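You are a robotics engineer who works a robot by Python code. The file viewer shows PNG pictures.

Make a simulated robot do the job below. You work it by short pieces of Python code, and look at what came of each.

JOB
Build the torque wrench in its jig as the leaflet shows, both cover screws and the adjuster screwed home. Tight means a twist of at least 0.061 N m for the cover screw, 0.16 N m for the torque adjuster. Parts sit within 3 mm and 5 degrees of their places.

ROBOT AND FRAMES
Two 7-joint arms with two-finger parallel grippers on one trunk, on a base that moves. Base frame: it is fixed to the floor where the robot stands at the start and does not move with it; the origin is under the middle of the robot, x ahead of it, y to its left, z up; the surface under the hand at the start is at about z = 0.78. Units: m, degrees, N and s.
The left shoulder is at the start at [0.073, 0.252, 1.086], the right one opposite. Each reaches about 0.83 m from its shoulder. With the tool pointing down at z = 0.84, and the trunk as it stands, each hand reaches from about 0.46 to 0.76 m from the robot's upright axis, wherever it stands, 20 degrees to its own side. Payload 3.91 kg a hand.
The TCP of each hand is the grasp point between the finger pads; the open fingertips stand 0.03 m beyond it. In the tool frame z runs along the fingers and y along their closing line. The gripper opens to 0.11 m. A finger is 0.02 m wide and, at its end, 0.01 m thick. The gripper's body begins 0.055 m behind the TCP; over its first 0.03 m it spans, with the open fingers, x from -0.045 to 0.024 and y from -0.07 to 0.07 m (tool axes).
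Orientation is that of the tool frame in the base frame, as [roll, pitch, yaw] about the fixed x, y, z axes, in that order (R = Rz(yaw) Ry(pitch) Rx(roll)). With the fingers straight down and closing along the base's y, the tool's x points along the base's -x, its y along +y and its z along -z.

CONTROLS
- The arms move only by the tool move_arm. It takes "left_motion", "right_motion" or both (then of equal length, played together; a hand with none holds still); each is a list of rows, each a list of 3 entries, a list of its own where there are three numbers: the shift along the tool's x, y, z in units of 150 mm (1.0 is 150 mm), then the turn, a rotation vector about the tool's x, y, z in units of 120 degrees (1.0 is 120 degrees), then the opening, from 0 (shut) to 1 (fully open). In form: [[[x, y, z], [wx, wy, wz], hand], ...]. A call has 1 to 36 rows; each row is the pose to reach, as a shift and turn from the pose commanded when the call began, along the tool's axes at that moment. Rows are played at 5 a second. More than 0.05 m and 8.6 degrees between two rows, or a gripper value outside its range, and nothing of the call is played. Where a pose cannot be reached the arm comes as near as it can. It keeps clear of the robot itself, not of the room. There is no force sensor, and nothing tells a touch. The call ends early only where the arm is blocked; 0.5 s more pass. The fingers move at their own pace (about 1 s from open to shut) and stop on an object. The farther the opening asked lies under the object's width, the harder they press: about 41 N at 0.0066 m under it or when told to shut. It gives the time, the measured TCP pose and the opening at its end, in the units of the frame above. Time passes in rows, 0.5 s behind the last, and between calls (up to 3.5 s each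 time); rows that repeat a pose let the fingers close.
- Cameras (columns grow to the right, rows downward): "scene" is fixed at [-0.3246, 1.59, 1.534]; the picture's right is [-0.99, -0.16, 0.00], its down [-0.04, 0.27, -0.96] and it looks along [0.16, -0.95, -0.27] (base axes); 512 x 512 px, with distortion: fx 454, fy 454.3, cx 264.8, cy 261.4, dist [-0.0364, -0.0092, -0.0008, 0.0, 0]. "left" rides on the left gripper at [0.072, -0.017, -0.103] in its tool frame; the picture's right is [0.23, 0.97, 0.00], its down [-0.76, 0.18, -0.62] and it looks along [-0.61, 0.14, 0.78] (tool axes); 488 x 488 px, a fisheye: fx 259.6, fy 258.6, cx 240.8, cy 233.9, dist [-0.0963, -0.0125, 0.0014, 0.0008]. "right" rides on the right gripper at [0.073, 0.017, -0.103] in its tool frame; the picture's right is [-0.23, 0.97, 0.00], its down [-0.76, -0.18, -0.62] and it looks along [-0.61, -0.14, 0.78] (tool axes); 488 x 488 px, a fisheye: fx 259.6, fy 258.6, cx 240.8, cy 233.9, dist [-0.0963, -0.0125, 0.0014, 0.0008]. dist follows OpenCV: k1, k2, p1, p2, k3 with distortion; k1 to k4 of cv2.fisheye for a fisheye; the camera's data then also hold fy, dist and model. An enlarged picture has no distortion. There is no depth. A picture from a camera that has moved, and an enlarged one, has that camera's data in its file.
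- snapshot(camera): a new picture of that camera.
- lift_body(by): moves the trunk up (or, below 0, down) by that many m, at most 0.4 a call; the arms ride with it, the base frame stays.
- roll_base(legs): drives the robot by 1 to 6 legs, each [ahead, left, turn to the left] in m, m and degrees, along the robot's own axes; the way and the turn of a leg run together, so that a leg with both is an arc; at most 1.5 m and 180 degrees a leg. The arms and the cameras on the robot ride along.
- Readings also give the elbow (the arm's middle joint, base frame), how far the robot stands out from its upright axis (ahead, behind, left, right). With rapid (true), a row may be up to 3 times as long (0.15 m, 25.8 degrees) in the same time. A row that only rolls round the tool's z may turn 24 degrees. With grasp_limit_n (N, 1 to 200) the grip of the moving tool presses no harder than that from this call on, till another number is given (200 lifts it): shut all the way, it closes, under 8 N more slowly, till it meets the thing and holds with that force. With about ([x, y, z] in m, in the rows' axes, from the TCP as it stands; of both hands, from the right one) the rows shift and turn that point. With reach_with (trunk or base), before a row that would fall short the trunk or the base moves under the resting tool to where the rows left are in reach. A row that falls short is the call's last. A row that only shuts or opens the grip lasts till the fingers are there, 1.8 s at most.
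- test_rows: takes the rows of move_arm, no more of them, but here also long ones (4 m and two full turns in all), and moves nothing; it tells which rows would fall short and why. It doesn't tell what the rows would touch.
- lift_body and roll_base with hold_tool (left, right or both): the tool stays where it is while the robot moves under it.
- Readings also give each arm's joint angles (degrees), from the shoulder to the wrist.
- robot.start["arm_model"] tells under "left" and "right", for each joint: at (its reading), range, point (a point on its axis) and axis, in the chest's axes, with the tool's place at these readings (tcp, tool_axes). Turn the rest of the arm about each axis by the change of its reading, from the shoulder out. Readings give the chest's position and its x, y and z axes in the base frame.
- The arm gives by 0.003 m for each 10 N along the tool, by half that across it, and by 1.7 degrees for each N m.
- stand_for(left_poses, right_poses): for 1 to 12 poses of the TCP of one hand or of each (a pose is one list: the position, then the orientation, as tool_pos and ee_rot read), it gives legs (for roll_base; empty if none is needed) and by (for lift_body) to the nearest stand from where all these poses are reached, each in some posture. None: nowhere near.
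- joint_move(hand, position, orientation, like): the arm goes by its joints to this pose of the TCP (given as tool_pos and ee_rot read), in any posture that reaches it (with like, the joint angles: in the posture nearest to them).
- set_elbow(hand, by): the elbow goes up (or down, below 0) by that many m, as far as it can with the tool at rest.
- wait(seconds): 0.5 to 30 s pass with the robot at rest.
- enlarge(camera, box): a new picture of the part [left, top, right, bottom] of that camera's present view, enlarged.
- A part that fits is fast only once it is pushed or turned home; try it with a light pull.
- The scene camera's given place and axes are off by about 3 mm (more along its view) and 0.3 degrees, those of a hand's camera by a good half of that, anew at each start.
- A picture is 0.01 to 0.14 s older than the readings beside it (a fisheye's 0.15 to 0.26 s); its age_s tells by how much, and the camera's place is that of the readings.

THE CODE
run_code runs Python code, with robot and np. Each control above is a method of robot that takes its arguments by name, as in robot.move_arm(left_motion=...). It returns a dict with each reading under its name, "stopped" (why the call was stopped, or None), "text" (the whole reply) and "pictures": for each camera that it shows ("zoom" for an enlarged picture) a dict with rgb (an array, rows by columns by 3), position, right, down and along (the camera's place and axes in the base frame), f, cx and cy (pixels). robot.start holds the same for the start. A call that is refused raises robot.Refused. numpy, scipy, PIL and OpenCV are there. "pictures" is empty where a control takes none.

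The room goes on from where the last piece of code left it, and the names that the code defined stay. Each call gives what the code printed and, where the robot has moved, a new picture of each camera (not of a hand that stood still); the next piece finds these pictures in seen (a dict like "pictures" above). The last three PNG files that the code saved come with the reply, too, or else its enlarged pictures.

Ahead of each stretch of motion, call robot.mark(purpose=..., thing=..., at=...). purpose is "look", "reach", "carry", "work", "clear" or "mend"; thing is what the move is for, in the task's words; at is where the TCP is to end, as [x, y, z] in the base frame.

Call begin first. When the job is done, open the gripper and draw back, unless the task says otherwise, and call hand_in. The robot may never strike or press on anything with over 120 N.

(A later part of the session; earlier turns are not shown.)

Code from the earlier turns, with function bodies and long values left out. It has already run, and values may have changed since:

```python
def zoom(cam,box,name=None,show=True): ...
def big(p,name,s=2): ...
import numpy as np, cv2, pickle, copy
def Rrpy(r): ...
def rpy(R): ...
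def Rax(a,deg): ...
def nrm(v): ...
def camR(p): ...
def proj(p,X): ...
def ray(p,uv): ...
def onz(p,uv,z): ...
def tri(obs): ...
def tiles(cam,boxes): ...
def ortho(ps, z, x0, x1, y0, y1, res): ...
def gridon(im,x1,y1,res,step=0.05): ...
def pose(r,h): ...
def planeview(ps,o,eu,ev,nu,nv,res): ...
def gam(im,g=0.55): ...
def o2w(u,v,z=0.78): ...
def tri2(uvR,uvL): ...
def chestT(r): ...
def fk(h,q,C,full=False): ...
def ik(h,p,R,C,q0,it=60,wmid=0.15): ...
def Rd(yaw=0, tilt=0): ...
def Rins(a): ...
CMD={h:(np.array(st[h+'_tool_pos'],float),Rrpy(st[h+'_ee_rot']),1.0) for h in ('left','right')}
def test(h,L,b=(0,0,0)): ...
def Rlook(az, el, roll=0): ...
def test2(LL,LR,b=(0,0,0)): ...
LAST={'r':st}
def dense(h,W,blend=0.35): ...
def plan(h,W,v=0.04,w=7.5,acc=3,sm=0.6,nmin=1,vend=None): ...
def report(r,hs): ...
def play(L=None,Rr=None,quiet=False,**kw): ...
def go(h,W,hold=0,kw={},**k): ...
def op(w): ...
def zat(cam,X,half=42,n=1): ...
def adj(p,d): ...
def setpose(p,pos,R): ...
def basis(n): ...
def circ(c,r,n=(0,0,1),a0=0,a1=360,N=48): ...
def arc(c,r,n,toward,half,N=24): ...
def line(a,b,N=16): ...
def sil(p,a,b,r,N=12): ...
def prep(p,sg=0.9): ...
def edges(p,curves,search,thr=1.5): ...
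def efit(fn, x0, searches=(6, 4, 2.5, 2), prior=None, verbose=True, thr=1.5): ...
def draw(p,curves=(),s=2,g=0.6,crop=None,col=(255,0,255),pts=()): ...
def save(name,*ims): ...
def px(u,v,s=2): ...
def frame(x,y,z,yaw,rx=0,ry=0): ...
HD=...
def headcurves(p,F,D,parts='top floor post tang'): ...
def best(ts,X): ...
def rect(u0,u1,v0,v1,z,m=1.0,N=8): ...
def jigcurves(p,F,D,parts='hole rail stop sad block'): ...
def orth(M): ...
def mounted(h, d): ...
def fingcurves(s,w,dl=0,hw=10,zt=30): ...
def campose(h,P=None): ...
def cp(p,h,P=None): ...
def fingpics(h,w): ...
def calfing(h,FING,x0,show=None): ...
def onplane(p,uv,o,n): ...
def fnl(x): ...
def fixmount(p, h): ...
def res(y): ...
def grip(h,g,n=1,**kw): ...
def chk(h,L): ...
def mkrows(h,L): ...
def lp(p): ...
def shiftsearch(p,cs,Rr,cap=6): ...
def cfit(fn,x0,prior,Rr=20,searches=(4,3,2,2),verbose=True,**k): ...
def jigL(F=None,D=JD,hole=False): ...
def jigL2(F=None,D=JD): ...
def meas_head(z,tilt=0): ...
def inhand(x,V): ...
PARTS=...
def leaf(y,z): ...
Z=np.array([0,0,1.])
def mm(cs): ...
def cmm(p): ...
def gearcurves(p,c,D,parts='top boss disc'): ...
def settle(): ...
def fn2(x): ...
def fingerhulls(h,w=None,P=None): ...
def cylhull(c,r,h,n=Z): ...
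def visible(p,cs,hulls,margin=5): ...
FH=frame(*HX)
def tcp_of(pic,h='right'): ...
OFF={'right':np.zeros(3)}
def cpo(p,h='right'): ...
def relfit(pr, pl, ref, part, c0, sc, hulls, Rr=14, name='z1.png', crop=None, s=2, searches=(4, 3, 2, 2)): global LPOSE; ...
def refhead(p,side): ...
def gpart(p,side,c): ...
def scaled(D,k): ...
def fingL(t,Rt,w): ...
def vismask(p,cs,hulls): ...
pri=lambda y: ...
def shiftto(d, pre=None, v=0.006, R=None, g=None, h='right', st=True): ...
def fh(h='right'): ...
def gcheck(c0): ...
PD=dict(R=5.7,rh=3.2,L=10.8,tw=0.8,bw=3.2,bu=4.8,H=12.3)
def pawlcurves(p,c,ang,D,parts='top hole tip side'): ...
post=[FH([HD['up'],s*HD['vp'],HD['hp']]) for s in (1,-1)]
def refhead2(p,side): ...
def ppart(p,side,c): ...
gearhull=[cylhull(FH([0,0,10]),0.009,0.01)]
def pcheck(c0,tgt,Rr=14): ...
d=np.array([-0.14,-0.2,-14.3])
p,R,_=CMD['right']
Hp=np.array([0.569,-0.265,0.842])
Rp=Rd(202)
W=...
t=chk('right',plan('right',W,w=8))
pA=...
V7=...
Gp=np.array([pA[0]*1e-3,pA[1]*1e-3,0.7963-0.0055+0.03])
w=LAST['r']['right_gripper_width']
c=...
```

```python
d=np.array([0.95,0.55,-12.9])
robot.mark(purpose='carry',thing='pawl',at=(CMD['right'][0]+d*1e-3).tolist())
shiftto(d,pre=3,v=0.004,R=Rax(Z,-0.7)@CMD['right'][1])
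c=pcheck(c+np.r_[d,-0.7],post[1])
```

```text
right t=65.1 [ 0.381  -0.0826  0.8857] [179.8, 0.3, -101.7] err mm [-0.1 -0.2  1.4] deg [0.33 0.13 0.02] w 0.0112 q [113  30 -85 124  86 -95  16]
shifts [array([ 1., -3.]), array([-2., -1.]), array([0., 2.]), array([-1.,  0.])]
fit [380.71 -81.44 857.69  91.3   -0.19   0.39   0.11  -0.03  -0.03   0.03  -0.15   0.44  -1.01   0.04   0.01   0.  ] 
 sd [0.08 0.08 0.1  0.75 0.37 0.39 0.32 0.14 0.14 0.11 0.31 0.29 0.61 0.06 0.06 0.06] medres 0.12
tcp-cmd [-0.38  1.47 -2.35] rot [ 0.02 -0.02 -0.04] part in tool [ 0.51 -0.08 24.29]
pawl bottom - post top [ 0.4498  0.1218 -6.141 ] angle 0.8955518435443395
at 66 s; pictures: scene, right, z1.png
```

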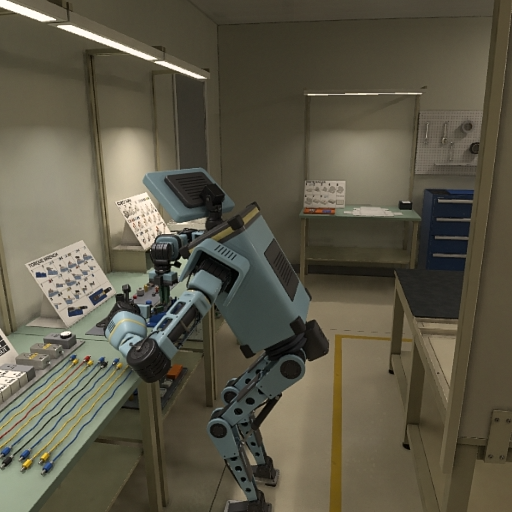

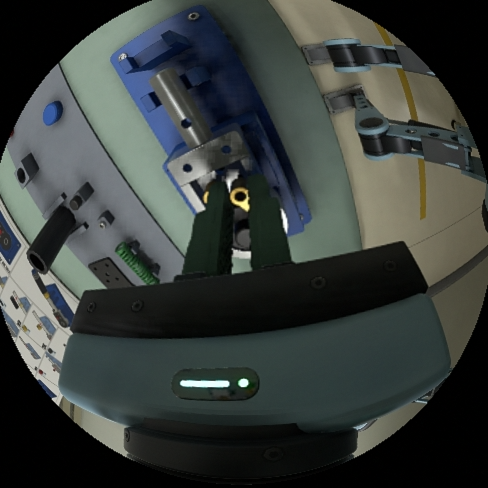

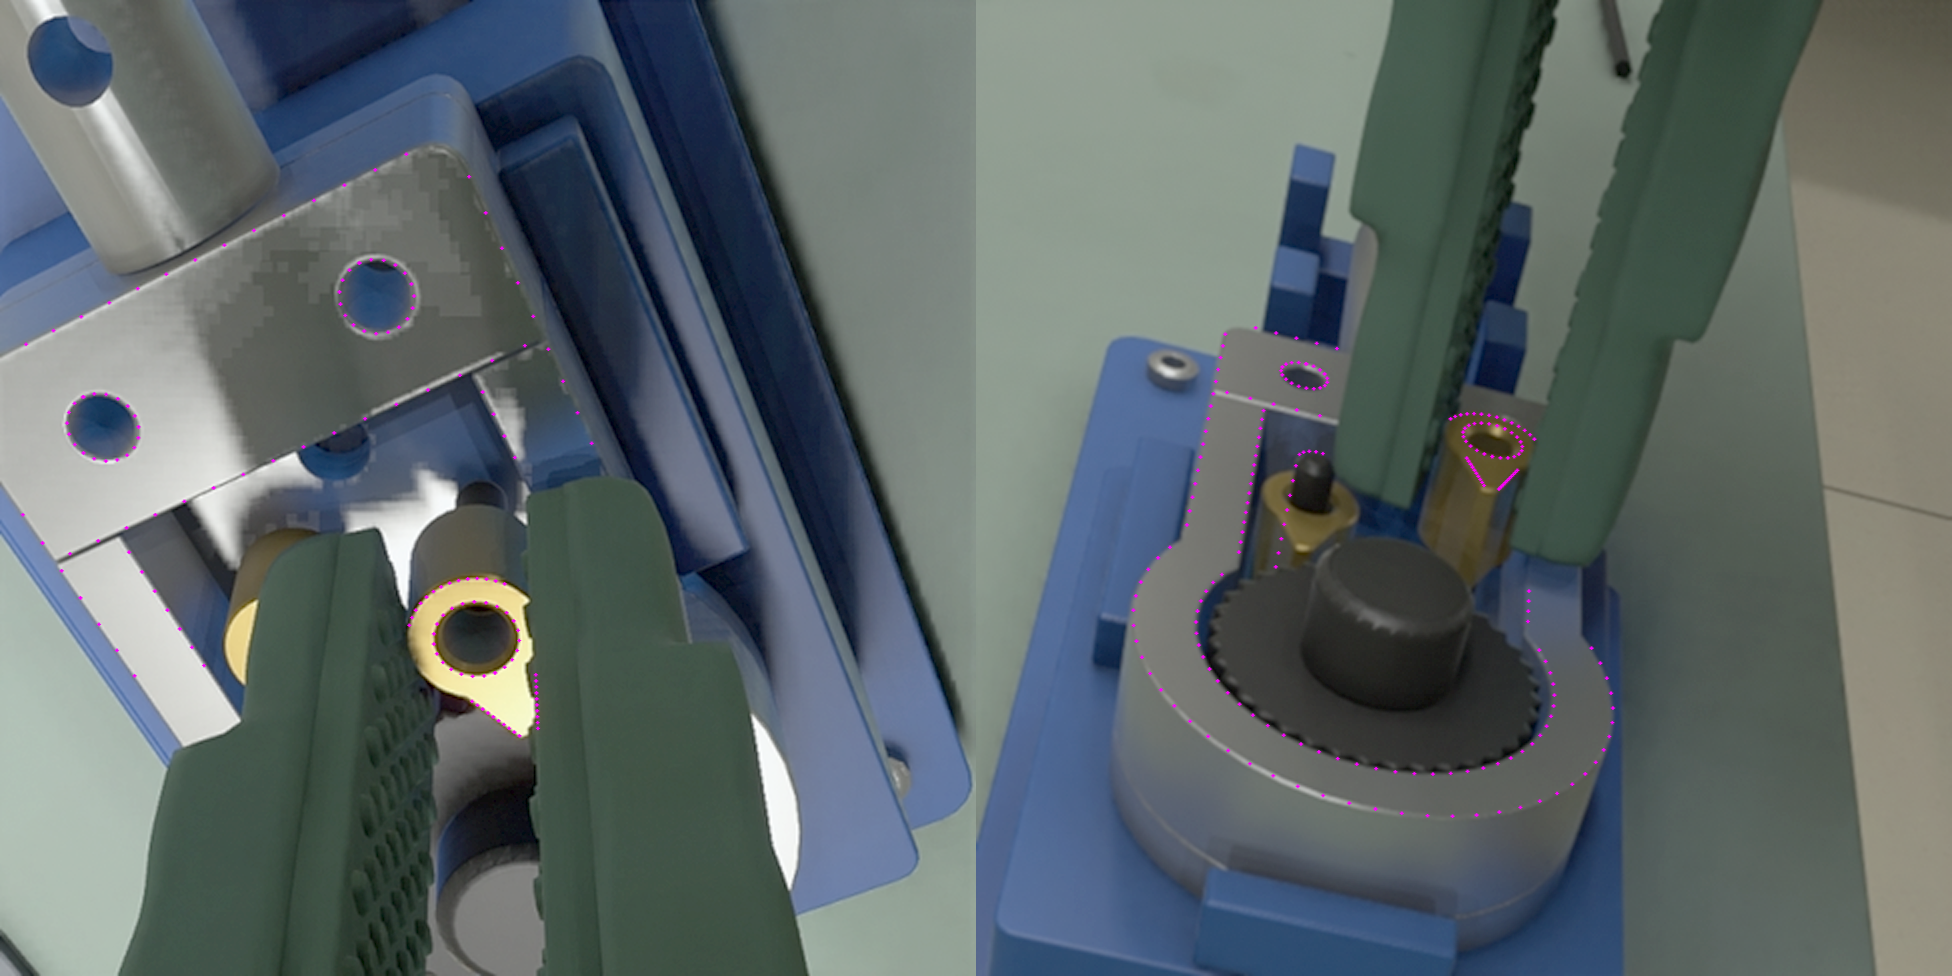

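```python
p,R,_=CMD['right']
robot.mark(purpose='clear',thing='pawl',at=(p+[0,0,0.03]).tolist())
grip('right',op(0.017))
Hp=np.array([0.540,-0.369,0.862]); Rp=Rd(90)
W=[(p+[0,0,0.03],R,op(0.017),0.02),(np.array([0.48,-0.26,0.905]),Rd(86),op(0.018)),(Hp+[0,0,0.02],Rp,op(0.018)),(Hp,Rp,op(0.018),0.012)]
robot.mark(purpose='reach',thing='selector cam',at=Hp.tolist())
go('right',W); settle()
s1=cp(zat('right',[0.540,-0.369,0.806],42,2),'right'); prep(s1)
V8={k:cp(zat('right',np.array(PARTS[k])+[0,0,0.003],42,2),'right') for k in ('screwA','roller','plunger','adj')}
save('z1.png',draw(s1),draw(zat('left',[0.39,-0.075,0.845],30,3)))
save('z2.png',draw(V8['roller']),draw(V8['plunger']))
```

```text
right t=66.2 [ 0.3818 -0.0821  0.885 ] [179.9, 0.3, -101.7] err mm [0.7 0.3 0.7] deg [0.31 0.04 0.02] w 0.017 q [113  30 -85 124  86 -95  16]
right t=69.5 [ 0.5412 -0.3697  0.8614] [180.0, 0.1, -90.2] err mm [ 1.2 -0.7 -0.6] deg [ 0.1 -0.  -0.2] w 0.017 q [111  58 -82  94  85 -90 -55]
at 70 s; pictures: scene, right, z1.png, z2.png
```

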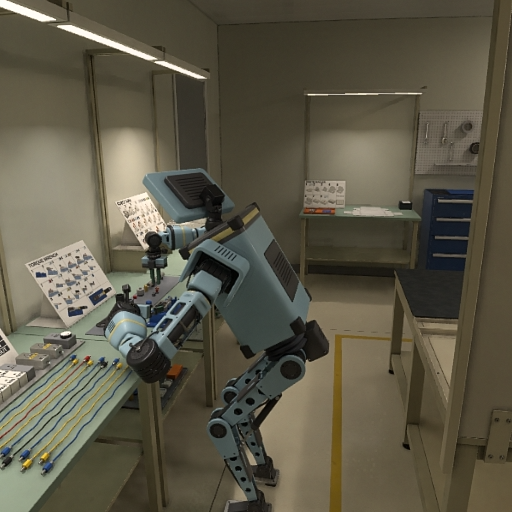

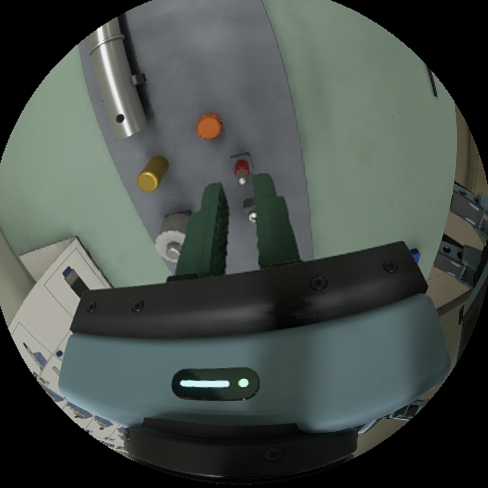

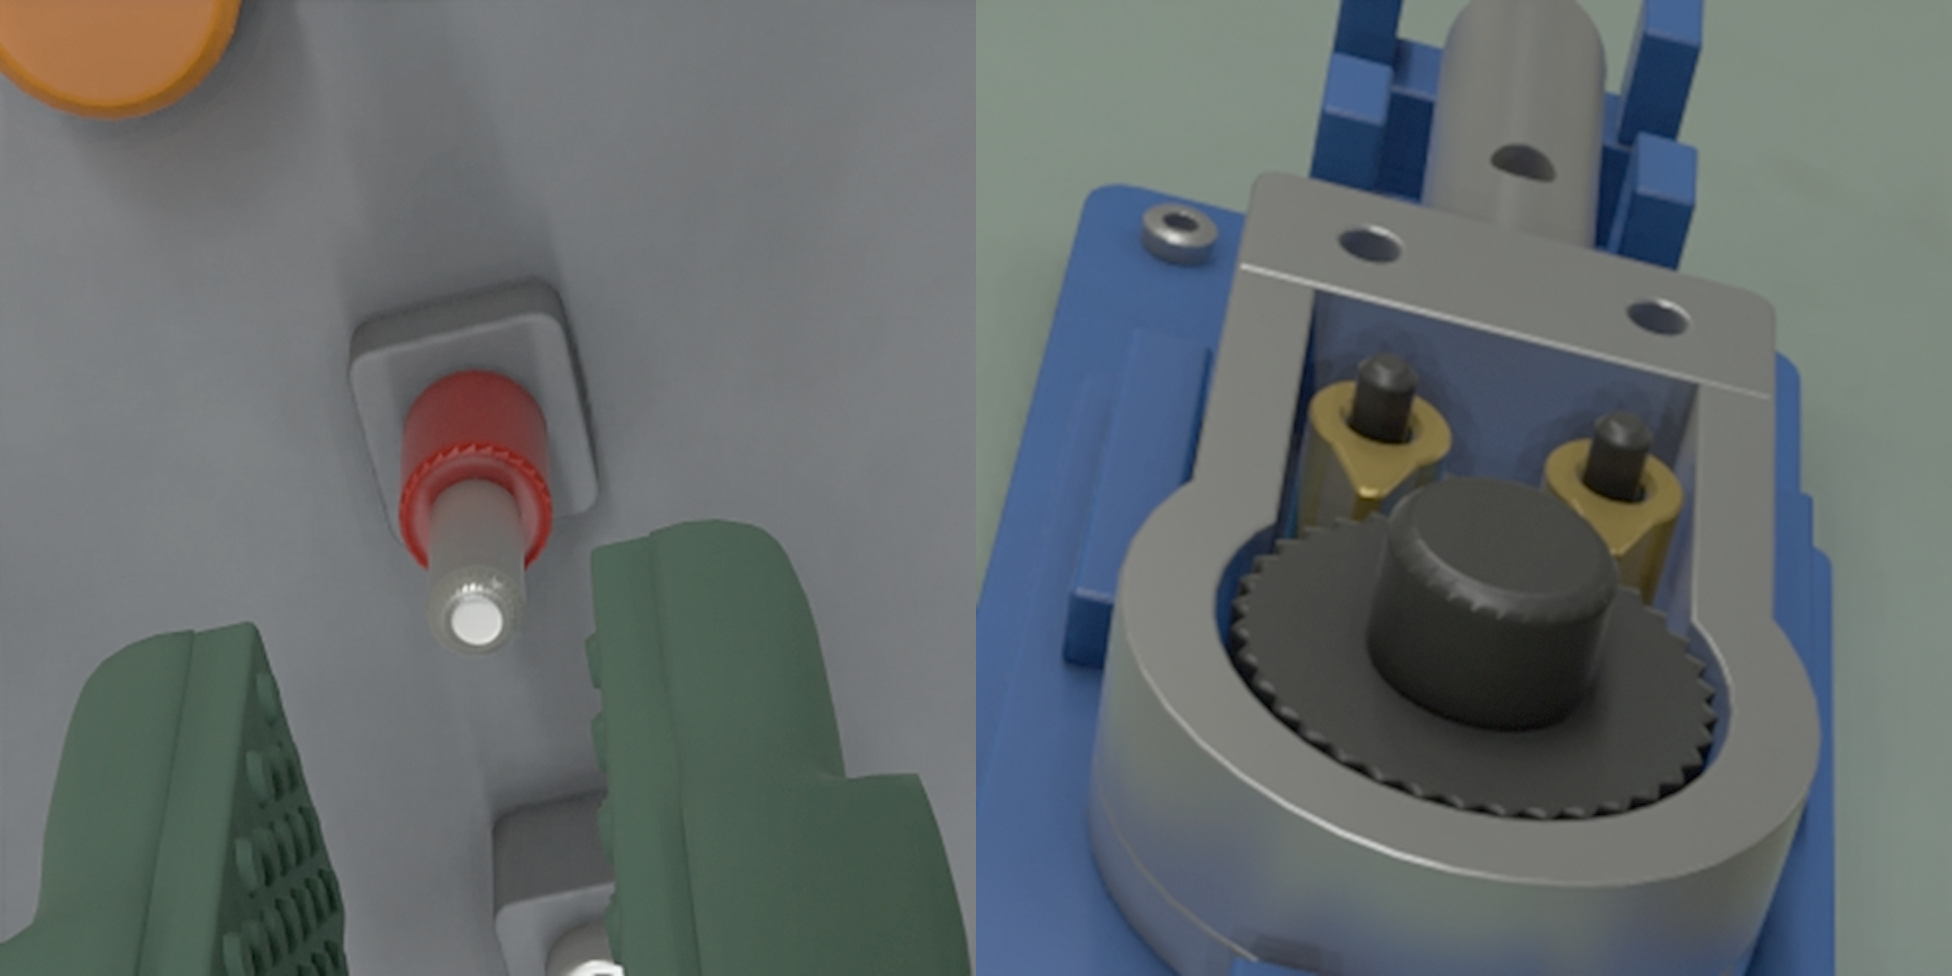

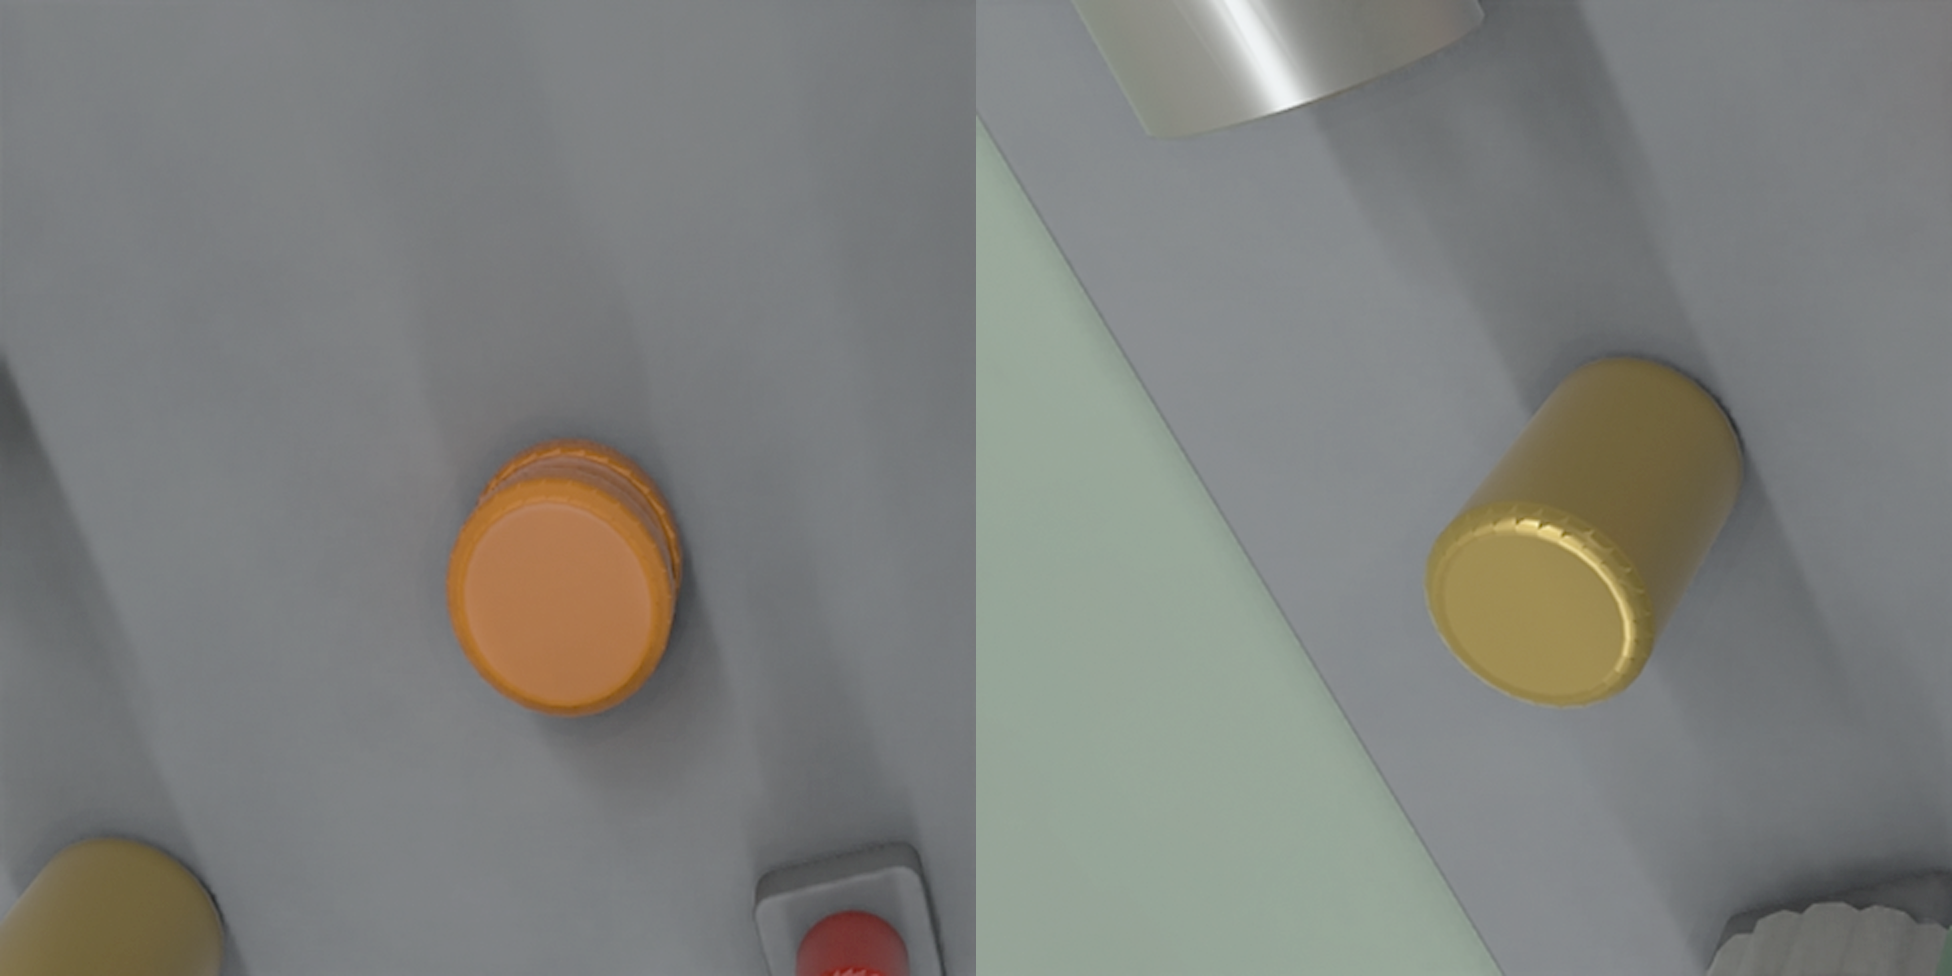

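```python
def lathe(p,c,n,spec):
    # c: centre of the outer end (mm), n: axis pointing out of that end; items: (kind,depth,r,extra)
    c=np.array(c,float); n=nrm(n); pc=cmm(p); v=pc['position']-c; cs=[]
    for it in spec:
        k,dp,r=it[:3]
        if k=='full': cs.append(circ(c-n*dp,r,n,N=it[3] if len(it)>3 else 24))
        elif k=='near': cs.append(arc(c-n*dp,r,n,v,it[3],14))
        elif k=='far': cs.append(arc(c-n*dp,r,n,-v,it[3],14))
        elif k=='sil': cs+=sil(pc,c-n*dp,c-n*it[3],r,8)
    return mm(cs)
SD=dict(r0=1.6,rs=3,ls=13,rb=5,lb=13)
def selspec(D,top=True): return ([('full',0,D['r0'],16),('far',1.4,D['rs'],70)] if top else [])+[('sil',3 if top else 9,D['rs'],D['ls']-1),('near',D['ls'],D['rs'],60),('sil',D['ls']+1,D['rb'],D['ls']+D['lb']-1),('near',D['ls']+D['lb'],D['rb'],60)]
s0=V7['sel']; prep(s0); kk=list(SD)
c0=onz(s1,px(476,621),0.8166)*1000
def fn(x):
    D=dict(zip(kk,x[3:8])); b=adj(s0,x[8:14]); return [(s1,lathe(s1,x[:3],Z,selspec(D))),(b,lathe(b,x[:3],Z,selspec(D,False)))]
x0=np.r_[c0,[SD[k] for k in kk],np.zeros(6)]
x=cfit(fn,x0,lambda y:(y-x0)/np.r_[3,3,2,1,1,2,1,2,.6,.6,.6,.05,.05,.05],Rr=20); SD.update(zip(kk,x[3:8])); sel0=x[:3]
save('z1.png',*[draw(*q,s=4,crop=(x[:3]*1e-3-Z*0.012,120)) for q in fn(x)])
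```

```text
shifts [array([ 0., -1.]), array([ 2., -1.])]
fit [ 539.24 -368.42  817.08    1.51    2.99   13.54    4.9    13.17   -0.15    0.17   -0.04   -0.01   -0.01    0.  ] 
 sd [0.06 0.25 0.53 0.05 0.04 0.21 0.04 0.14 0.46 0.44 0.53 0.05 0.05 0.05] medres 0.02
at 70 s; pictures: z1.png
```

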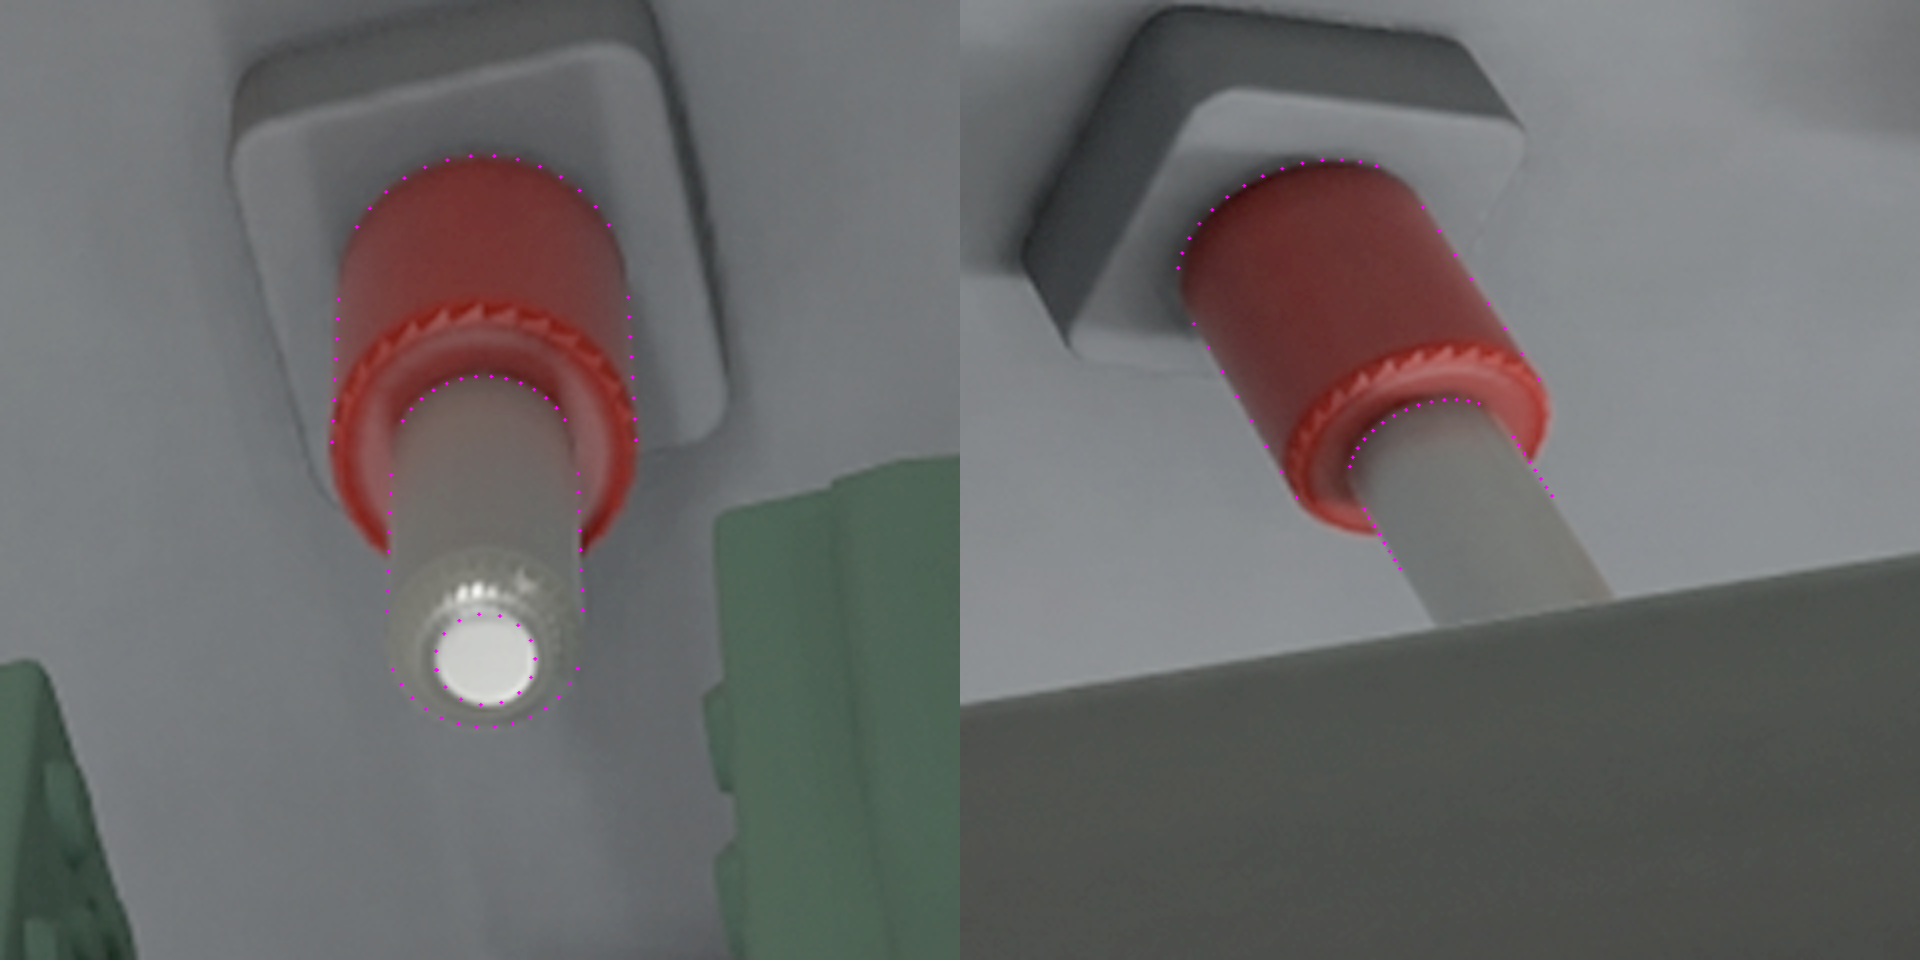

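```python
Gp=sel0*1e-3+[0,0,0.03-0.0073]
robot.mark(purpose='reach',thing='selector cam',at=Gp.tolist())
go('right',[(Gp,Rp,op(0.013),0.008)])
grip('right',0,grasp_limit_n=25)
w=LAST['r']['right_gripper_width']
selT=FH([HD['usel'],0,-HD['dep']])
OFF['right']=np.array([-0.2,1.3,-2.7])*1e-3
def spart(p,side,c):
    n=nrm([c[3]*np.pi/180,c[4]*np.pi/180,1]); D=SD
    if side=='right': return lathe(p,c[:3],n,[('full',0,D['r0'],16),('near',D['ls'],D['rs'],50),('near',D['ls']+D['lb'],D['rb'],50)])
    return lathe(p,c[:3],n,[('far',0,D['r0'],80),('near',D['ls'],D['rs'],60),('sil',D['ls']+1,D['rb'],D['ls']+D['lb']-1),('near',D['ls']+D['lb'],D['rb'],60)])
def refhead3(p,side):
    return headcurves(p,FH,HD,'top')+[c for s in (1,-1) for c in [arc(FH([HD['up'],s*HD['vp'],HD['hp']-1]),HD['rp']*1e-3,Z,FH([HD['up'],0,0])-p['position'],70,8)]]
def scheck(c0,Rr=14):
    X=c0[:3]*1e-3-Z*0.02
    pr=zat('right',X+[0,-0.004,-0.0],64,2); pl=zat('left',X+[0,0.005,0],42,3)
    c=relfit(pr,pl,refhead3,spart,c0,[2,2,2,2,2],fh()+gearhull+[cylhull(c0[:3]*1e-3,0.0055,0.033)],Rr=Rr)
    n=nrm([c[3]*np.pi/180,c[4]*np.pi/180,1]); print('stub end - hole',c[:3]-n*31.7-selT*1000,'tilt',c[3:]); return c
if 0.003<w<0.007:
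    Hh=selT+[0,0,0.03-0.0073+0.0317+0.014+0.004]-OFF['right']
    robot.mark(purpose='carry',thing='selector cam',at=Hh.tolist())
    go('right',[(Gp+[0,0,0.02],Rp,0,0.012),(np.array([0.48,-0.26,0.92]),Rp,0),(Hh+[0.002,-0.003,0.025],Rp,0),(Hh,Rp,0,0.012)]); settle()
    c=scheck(np.r_[(CMD['right'][0]+OFF['right'])*1000+[0,0,-22.7],0,0])
```

```text
right t=71.8 [ 0.539  -0.3689  0.8397] [180.0, 0.1, -90.2] err mm [-0.2 -0.5 -0.1] deg [ 0.1 -0.  -0.2] w 0.0128 q [109  58 -84  93  84 -87 -55]
right t=72.3 [ 0.539  -0.3689  0.8397] [180.0, 0.1, -90.2] err mm [-0.2 -0.5 -0.1] deg [ 0.1 -0.  -0.2] w 0.0049 q [109  58 -84  93  84 -87 -55]
right t=75.8 [ 0.391  -0.0939  0.9079] [180.0, 0.1, -90.2] err mm [ 0.5 -0.3  0.3] deg [ 0.1 -0.  -0.2] w 0.0043 q [117  32 -84 124  90 -95   2]
shifts [array([ 1., -1.]), array([-1.,  1.]), array([0., 2.]), array([-1.,  1.])]
fit [390.58 -92.39 882.49  -0.52   0.11  -0.21  -0.01   0.2   -0.    -0.01   0.08  -0.17   0.15  -1.29   0.01  -0.    -0.01] 
 sd [0.13 0.14 0.1  0.38 0.39 0.4  0.44 0.35 0.14 0.12 0.11 0.31 0.33 0.56 0.06 0.06 0.06] medres 0.10
tcp-cmd [ 0.05  1.37 -2.86] rot [ 0.01  0.04 -0.07] part in tool [ 0.21 -0.05 22.29]
stub end - hole [ 0.5733 -0.1976 18.2466] tilt [-0.517   0.1097]
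at 76 s; pictures: scene, right, z1.png
```

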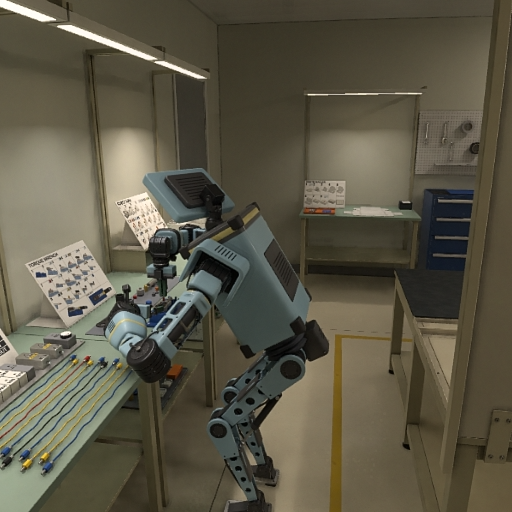

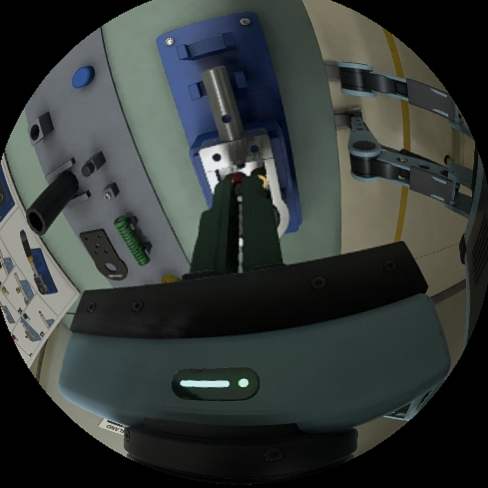

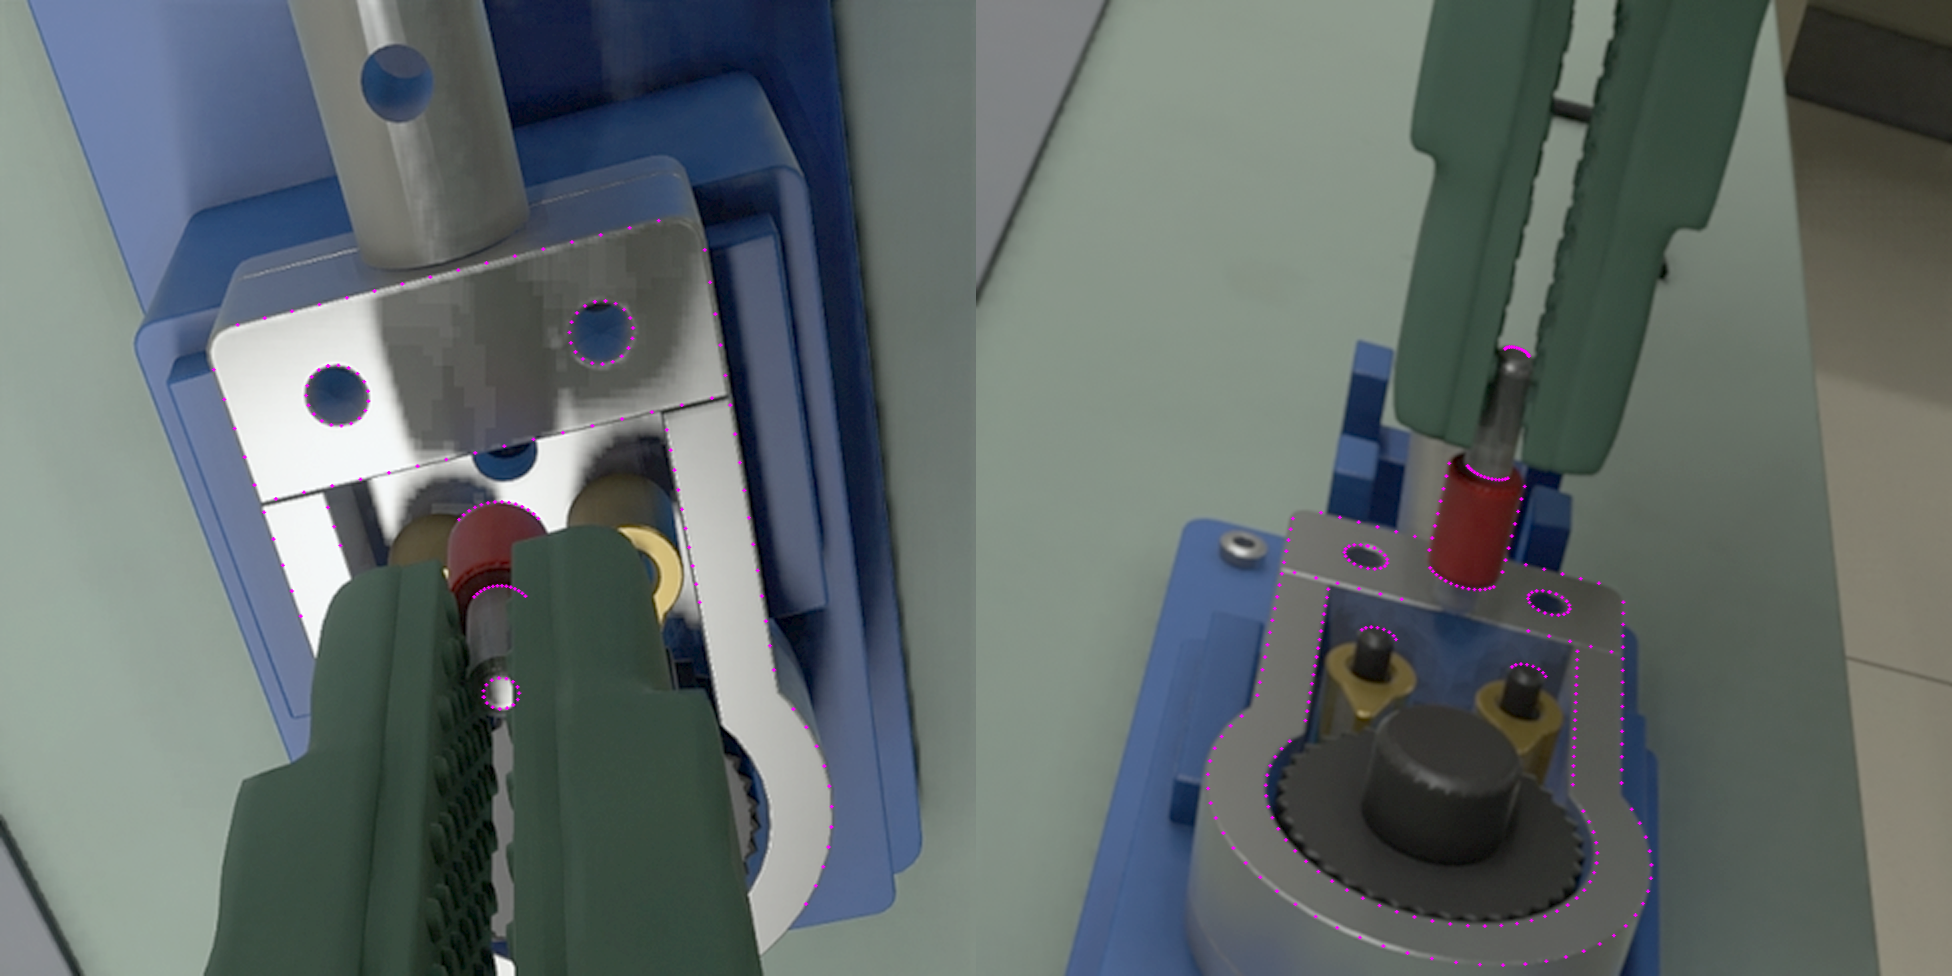

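```python
d=np.array([-0.42,0.2,-16.5])
robot.mark(purpose='carry',thing='selector cam',at=(CMD['right'][0]+d*1e-3-[0,0,0.0065]).tolist())
shiftto(d,pre=4,v=0.005)
def spart2(p,side,c):
    n=nrm([c[3]*np.pi/180,c[4]*np.pi/180,1]); D=SD
    if side=='right': return lathe(p,c[:3],n,[('full',0,D['r0'],16),('near',D['ls'],D['rs'],50),('sil',D['ls']+0.8,D['rb'],D['ls']+3)])
    return lathe(p,c[:3],n,[('far',0,D['r0'],80),('near',D['ls'],D['rs'],60),('sil',D['ls']+1,D['rb'],D['ls']+6)])
spart=spart2
def scheck(c0,Rr=10):
    X=c0[:3]*1e-3-Z*0.015
    pr=zat('right',X+[0,-0.004,-0.0],64,2); pl=zat('left',X+[0,0.005,0],42,3)
    c=relfit(pr,pl,refhead3,spart2,c0,[2,2,2,.2,.2],fh()+gearhull+[cylhull(c0[:3]*1e-3,0.0055,0.02)],Rr=Rr)
    n=nrm([c[3]*np.pi/180,c[4]*np.pi/180,1]); print('stub end - hole',c[:3]-n*31.7-selT*1000,'tilt',c[3:]); return c,c[:3]-n*31.7-selT*1000
c,e=scheck(c+np.r_[d,0,0])
if np.hypot(*e[:2])<0.6:
    d=np.r_[-e[:2]*0.7,-e[2]-5.0-0.3]; shiftto(d,pre=1.0,v=0.003); c,e=scheck(c+np.r_[d,0,0])
```

```text
right t=77.7 [ 0.3907 -0.0934  0.8911] [180.0, 0.1, -90.2] err mm [ 0.6 -0.  -0. ] deg [ 0.1 -0.  -0.2] w 0.0043 q [115  32 -85 124  87 -94   2]
shifts [array([ 4., -1.]), array([-1.,  0.]), array([-1.,  1.]), array([-2.,  1.])]
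fit [390.74 -92.23 865.83  -0.5    0.08  -0.6   -0.11   0.27  -0.02   0.     0.01  -0.06  -0.08  -0.13   0.03   0.01   0.  ] 
 sd [0.09 0.09 0.1  0.19 0.19 0.38 0.4  0.35 0.14 0.13 0.11 0.3  0.29 0.45 0.06 0.06 0.06] medres 0.06
tcp-cmd [ 0.66  1.35 -3.11] rot [ 0.02  0.   -0.01] part in tool [ 0.24 -0.01 22.2 ]
stub end - hole [ 0.73   -0.0257  1.5893] tilt [-0.5023  0.078 ]
at 78 s; pictures: scene, right, z1.png
```

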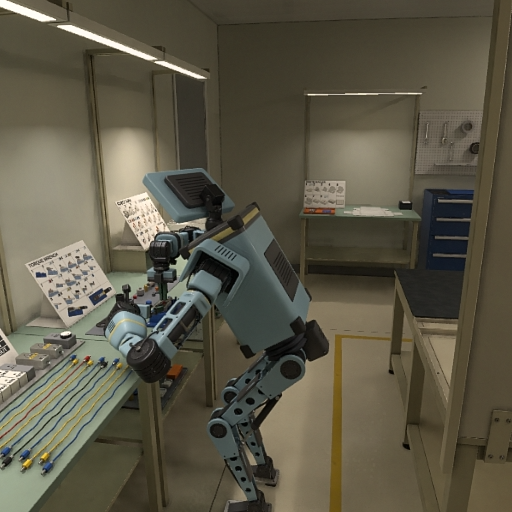

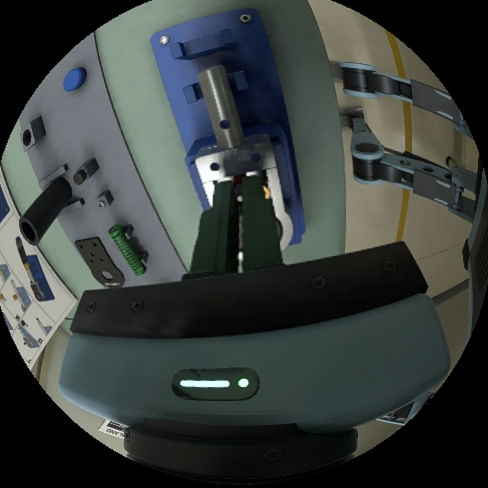

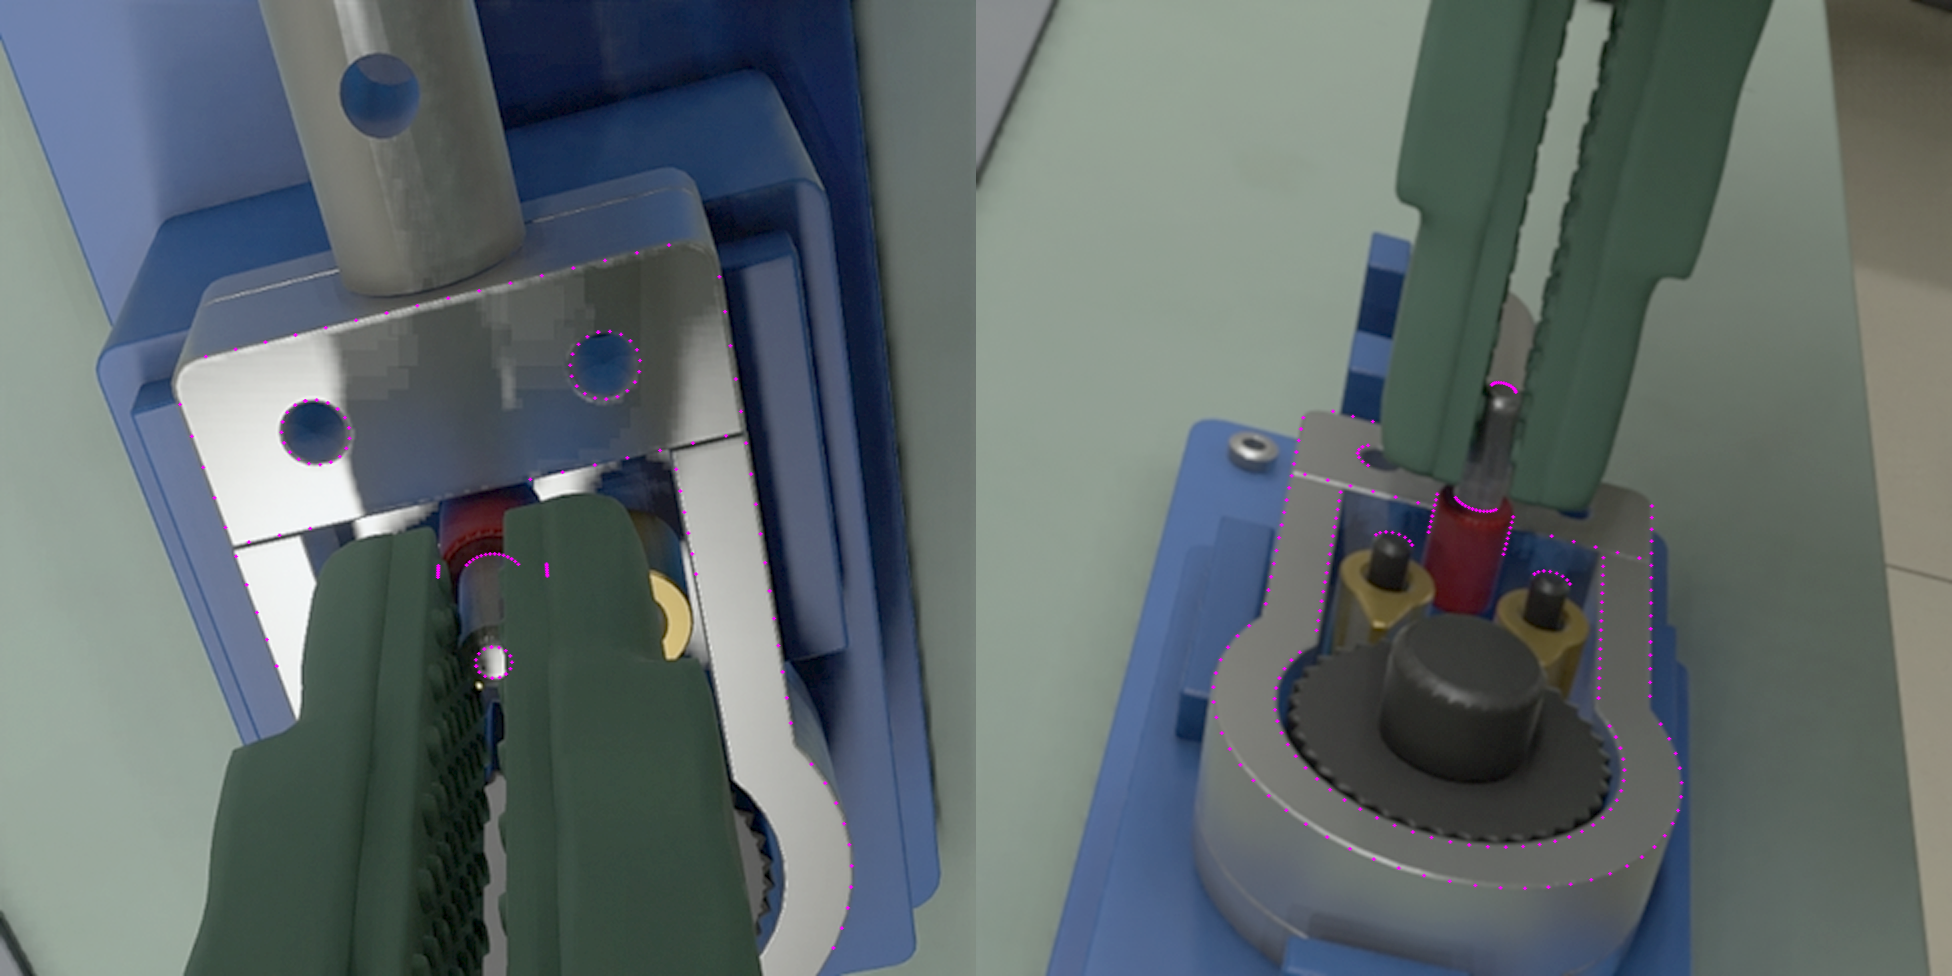

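```python
d=np.r_[-0.85,0.0,-e[2]-5.0-0.2]; shiftto(d,pre=0.8,v=0.002); c,e=scheck(c+np.r_[d,0,0])
```

```text
right t=79.4 [ 0.3897 -0.0939  0.8859] [180.0, 0.1, -90.2] err mm [ 0.5 -0.5  1.5] deg [ 0.1 -0.  -0.2] w 0.0043 q [114  32 -85 124  86 -94   2]
shifts [array([-1., -1.]), array([-1.,  0.]), array([0., 1.]), array([ 1., -2.])]
fit [389.82 -92.38 859.46  -0.53   0.07  -0.09   0.01  -0.16  -0.03   0.04  -0.01  -0.11   0.41  -0.59   0.04   0.01   0.01] 
 sd [0.09 0.1  0.11 0.19 0.19 0.39 0.39 0.42 0.14 0.13 0.11 0.31 0.31 0.53 0.06 0.06 0.06] medres 0.09
tcp-cmd [ 0.65  1.3  -2.94] rot [0.03 0.02 0.03] part in tool [ 0.34  0.04 21.95]
stub end - hole [-0.179  -0.1695 -4.7791] tilt [-0.5323  0.0707]
at 80 s; pictures: scene, right, z1.png
```

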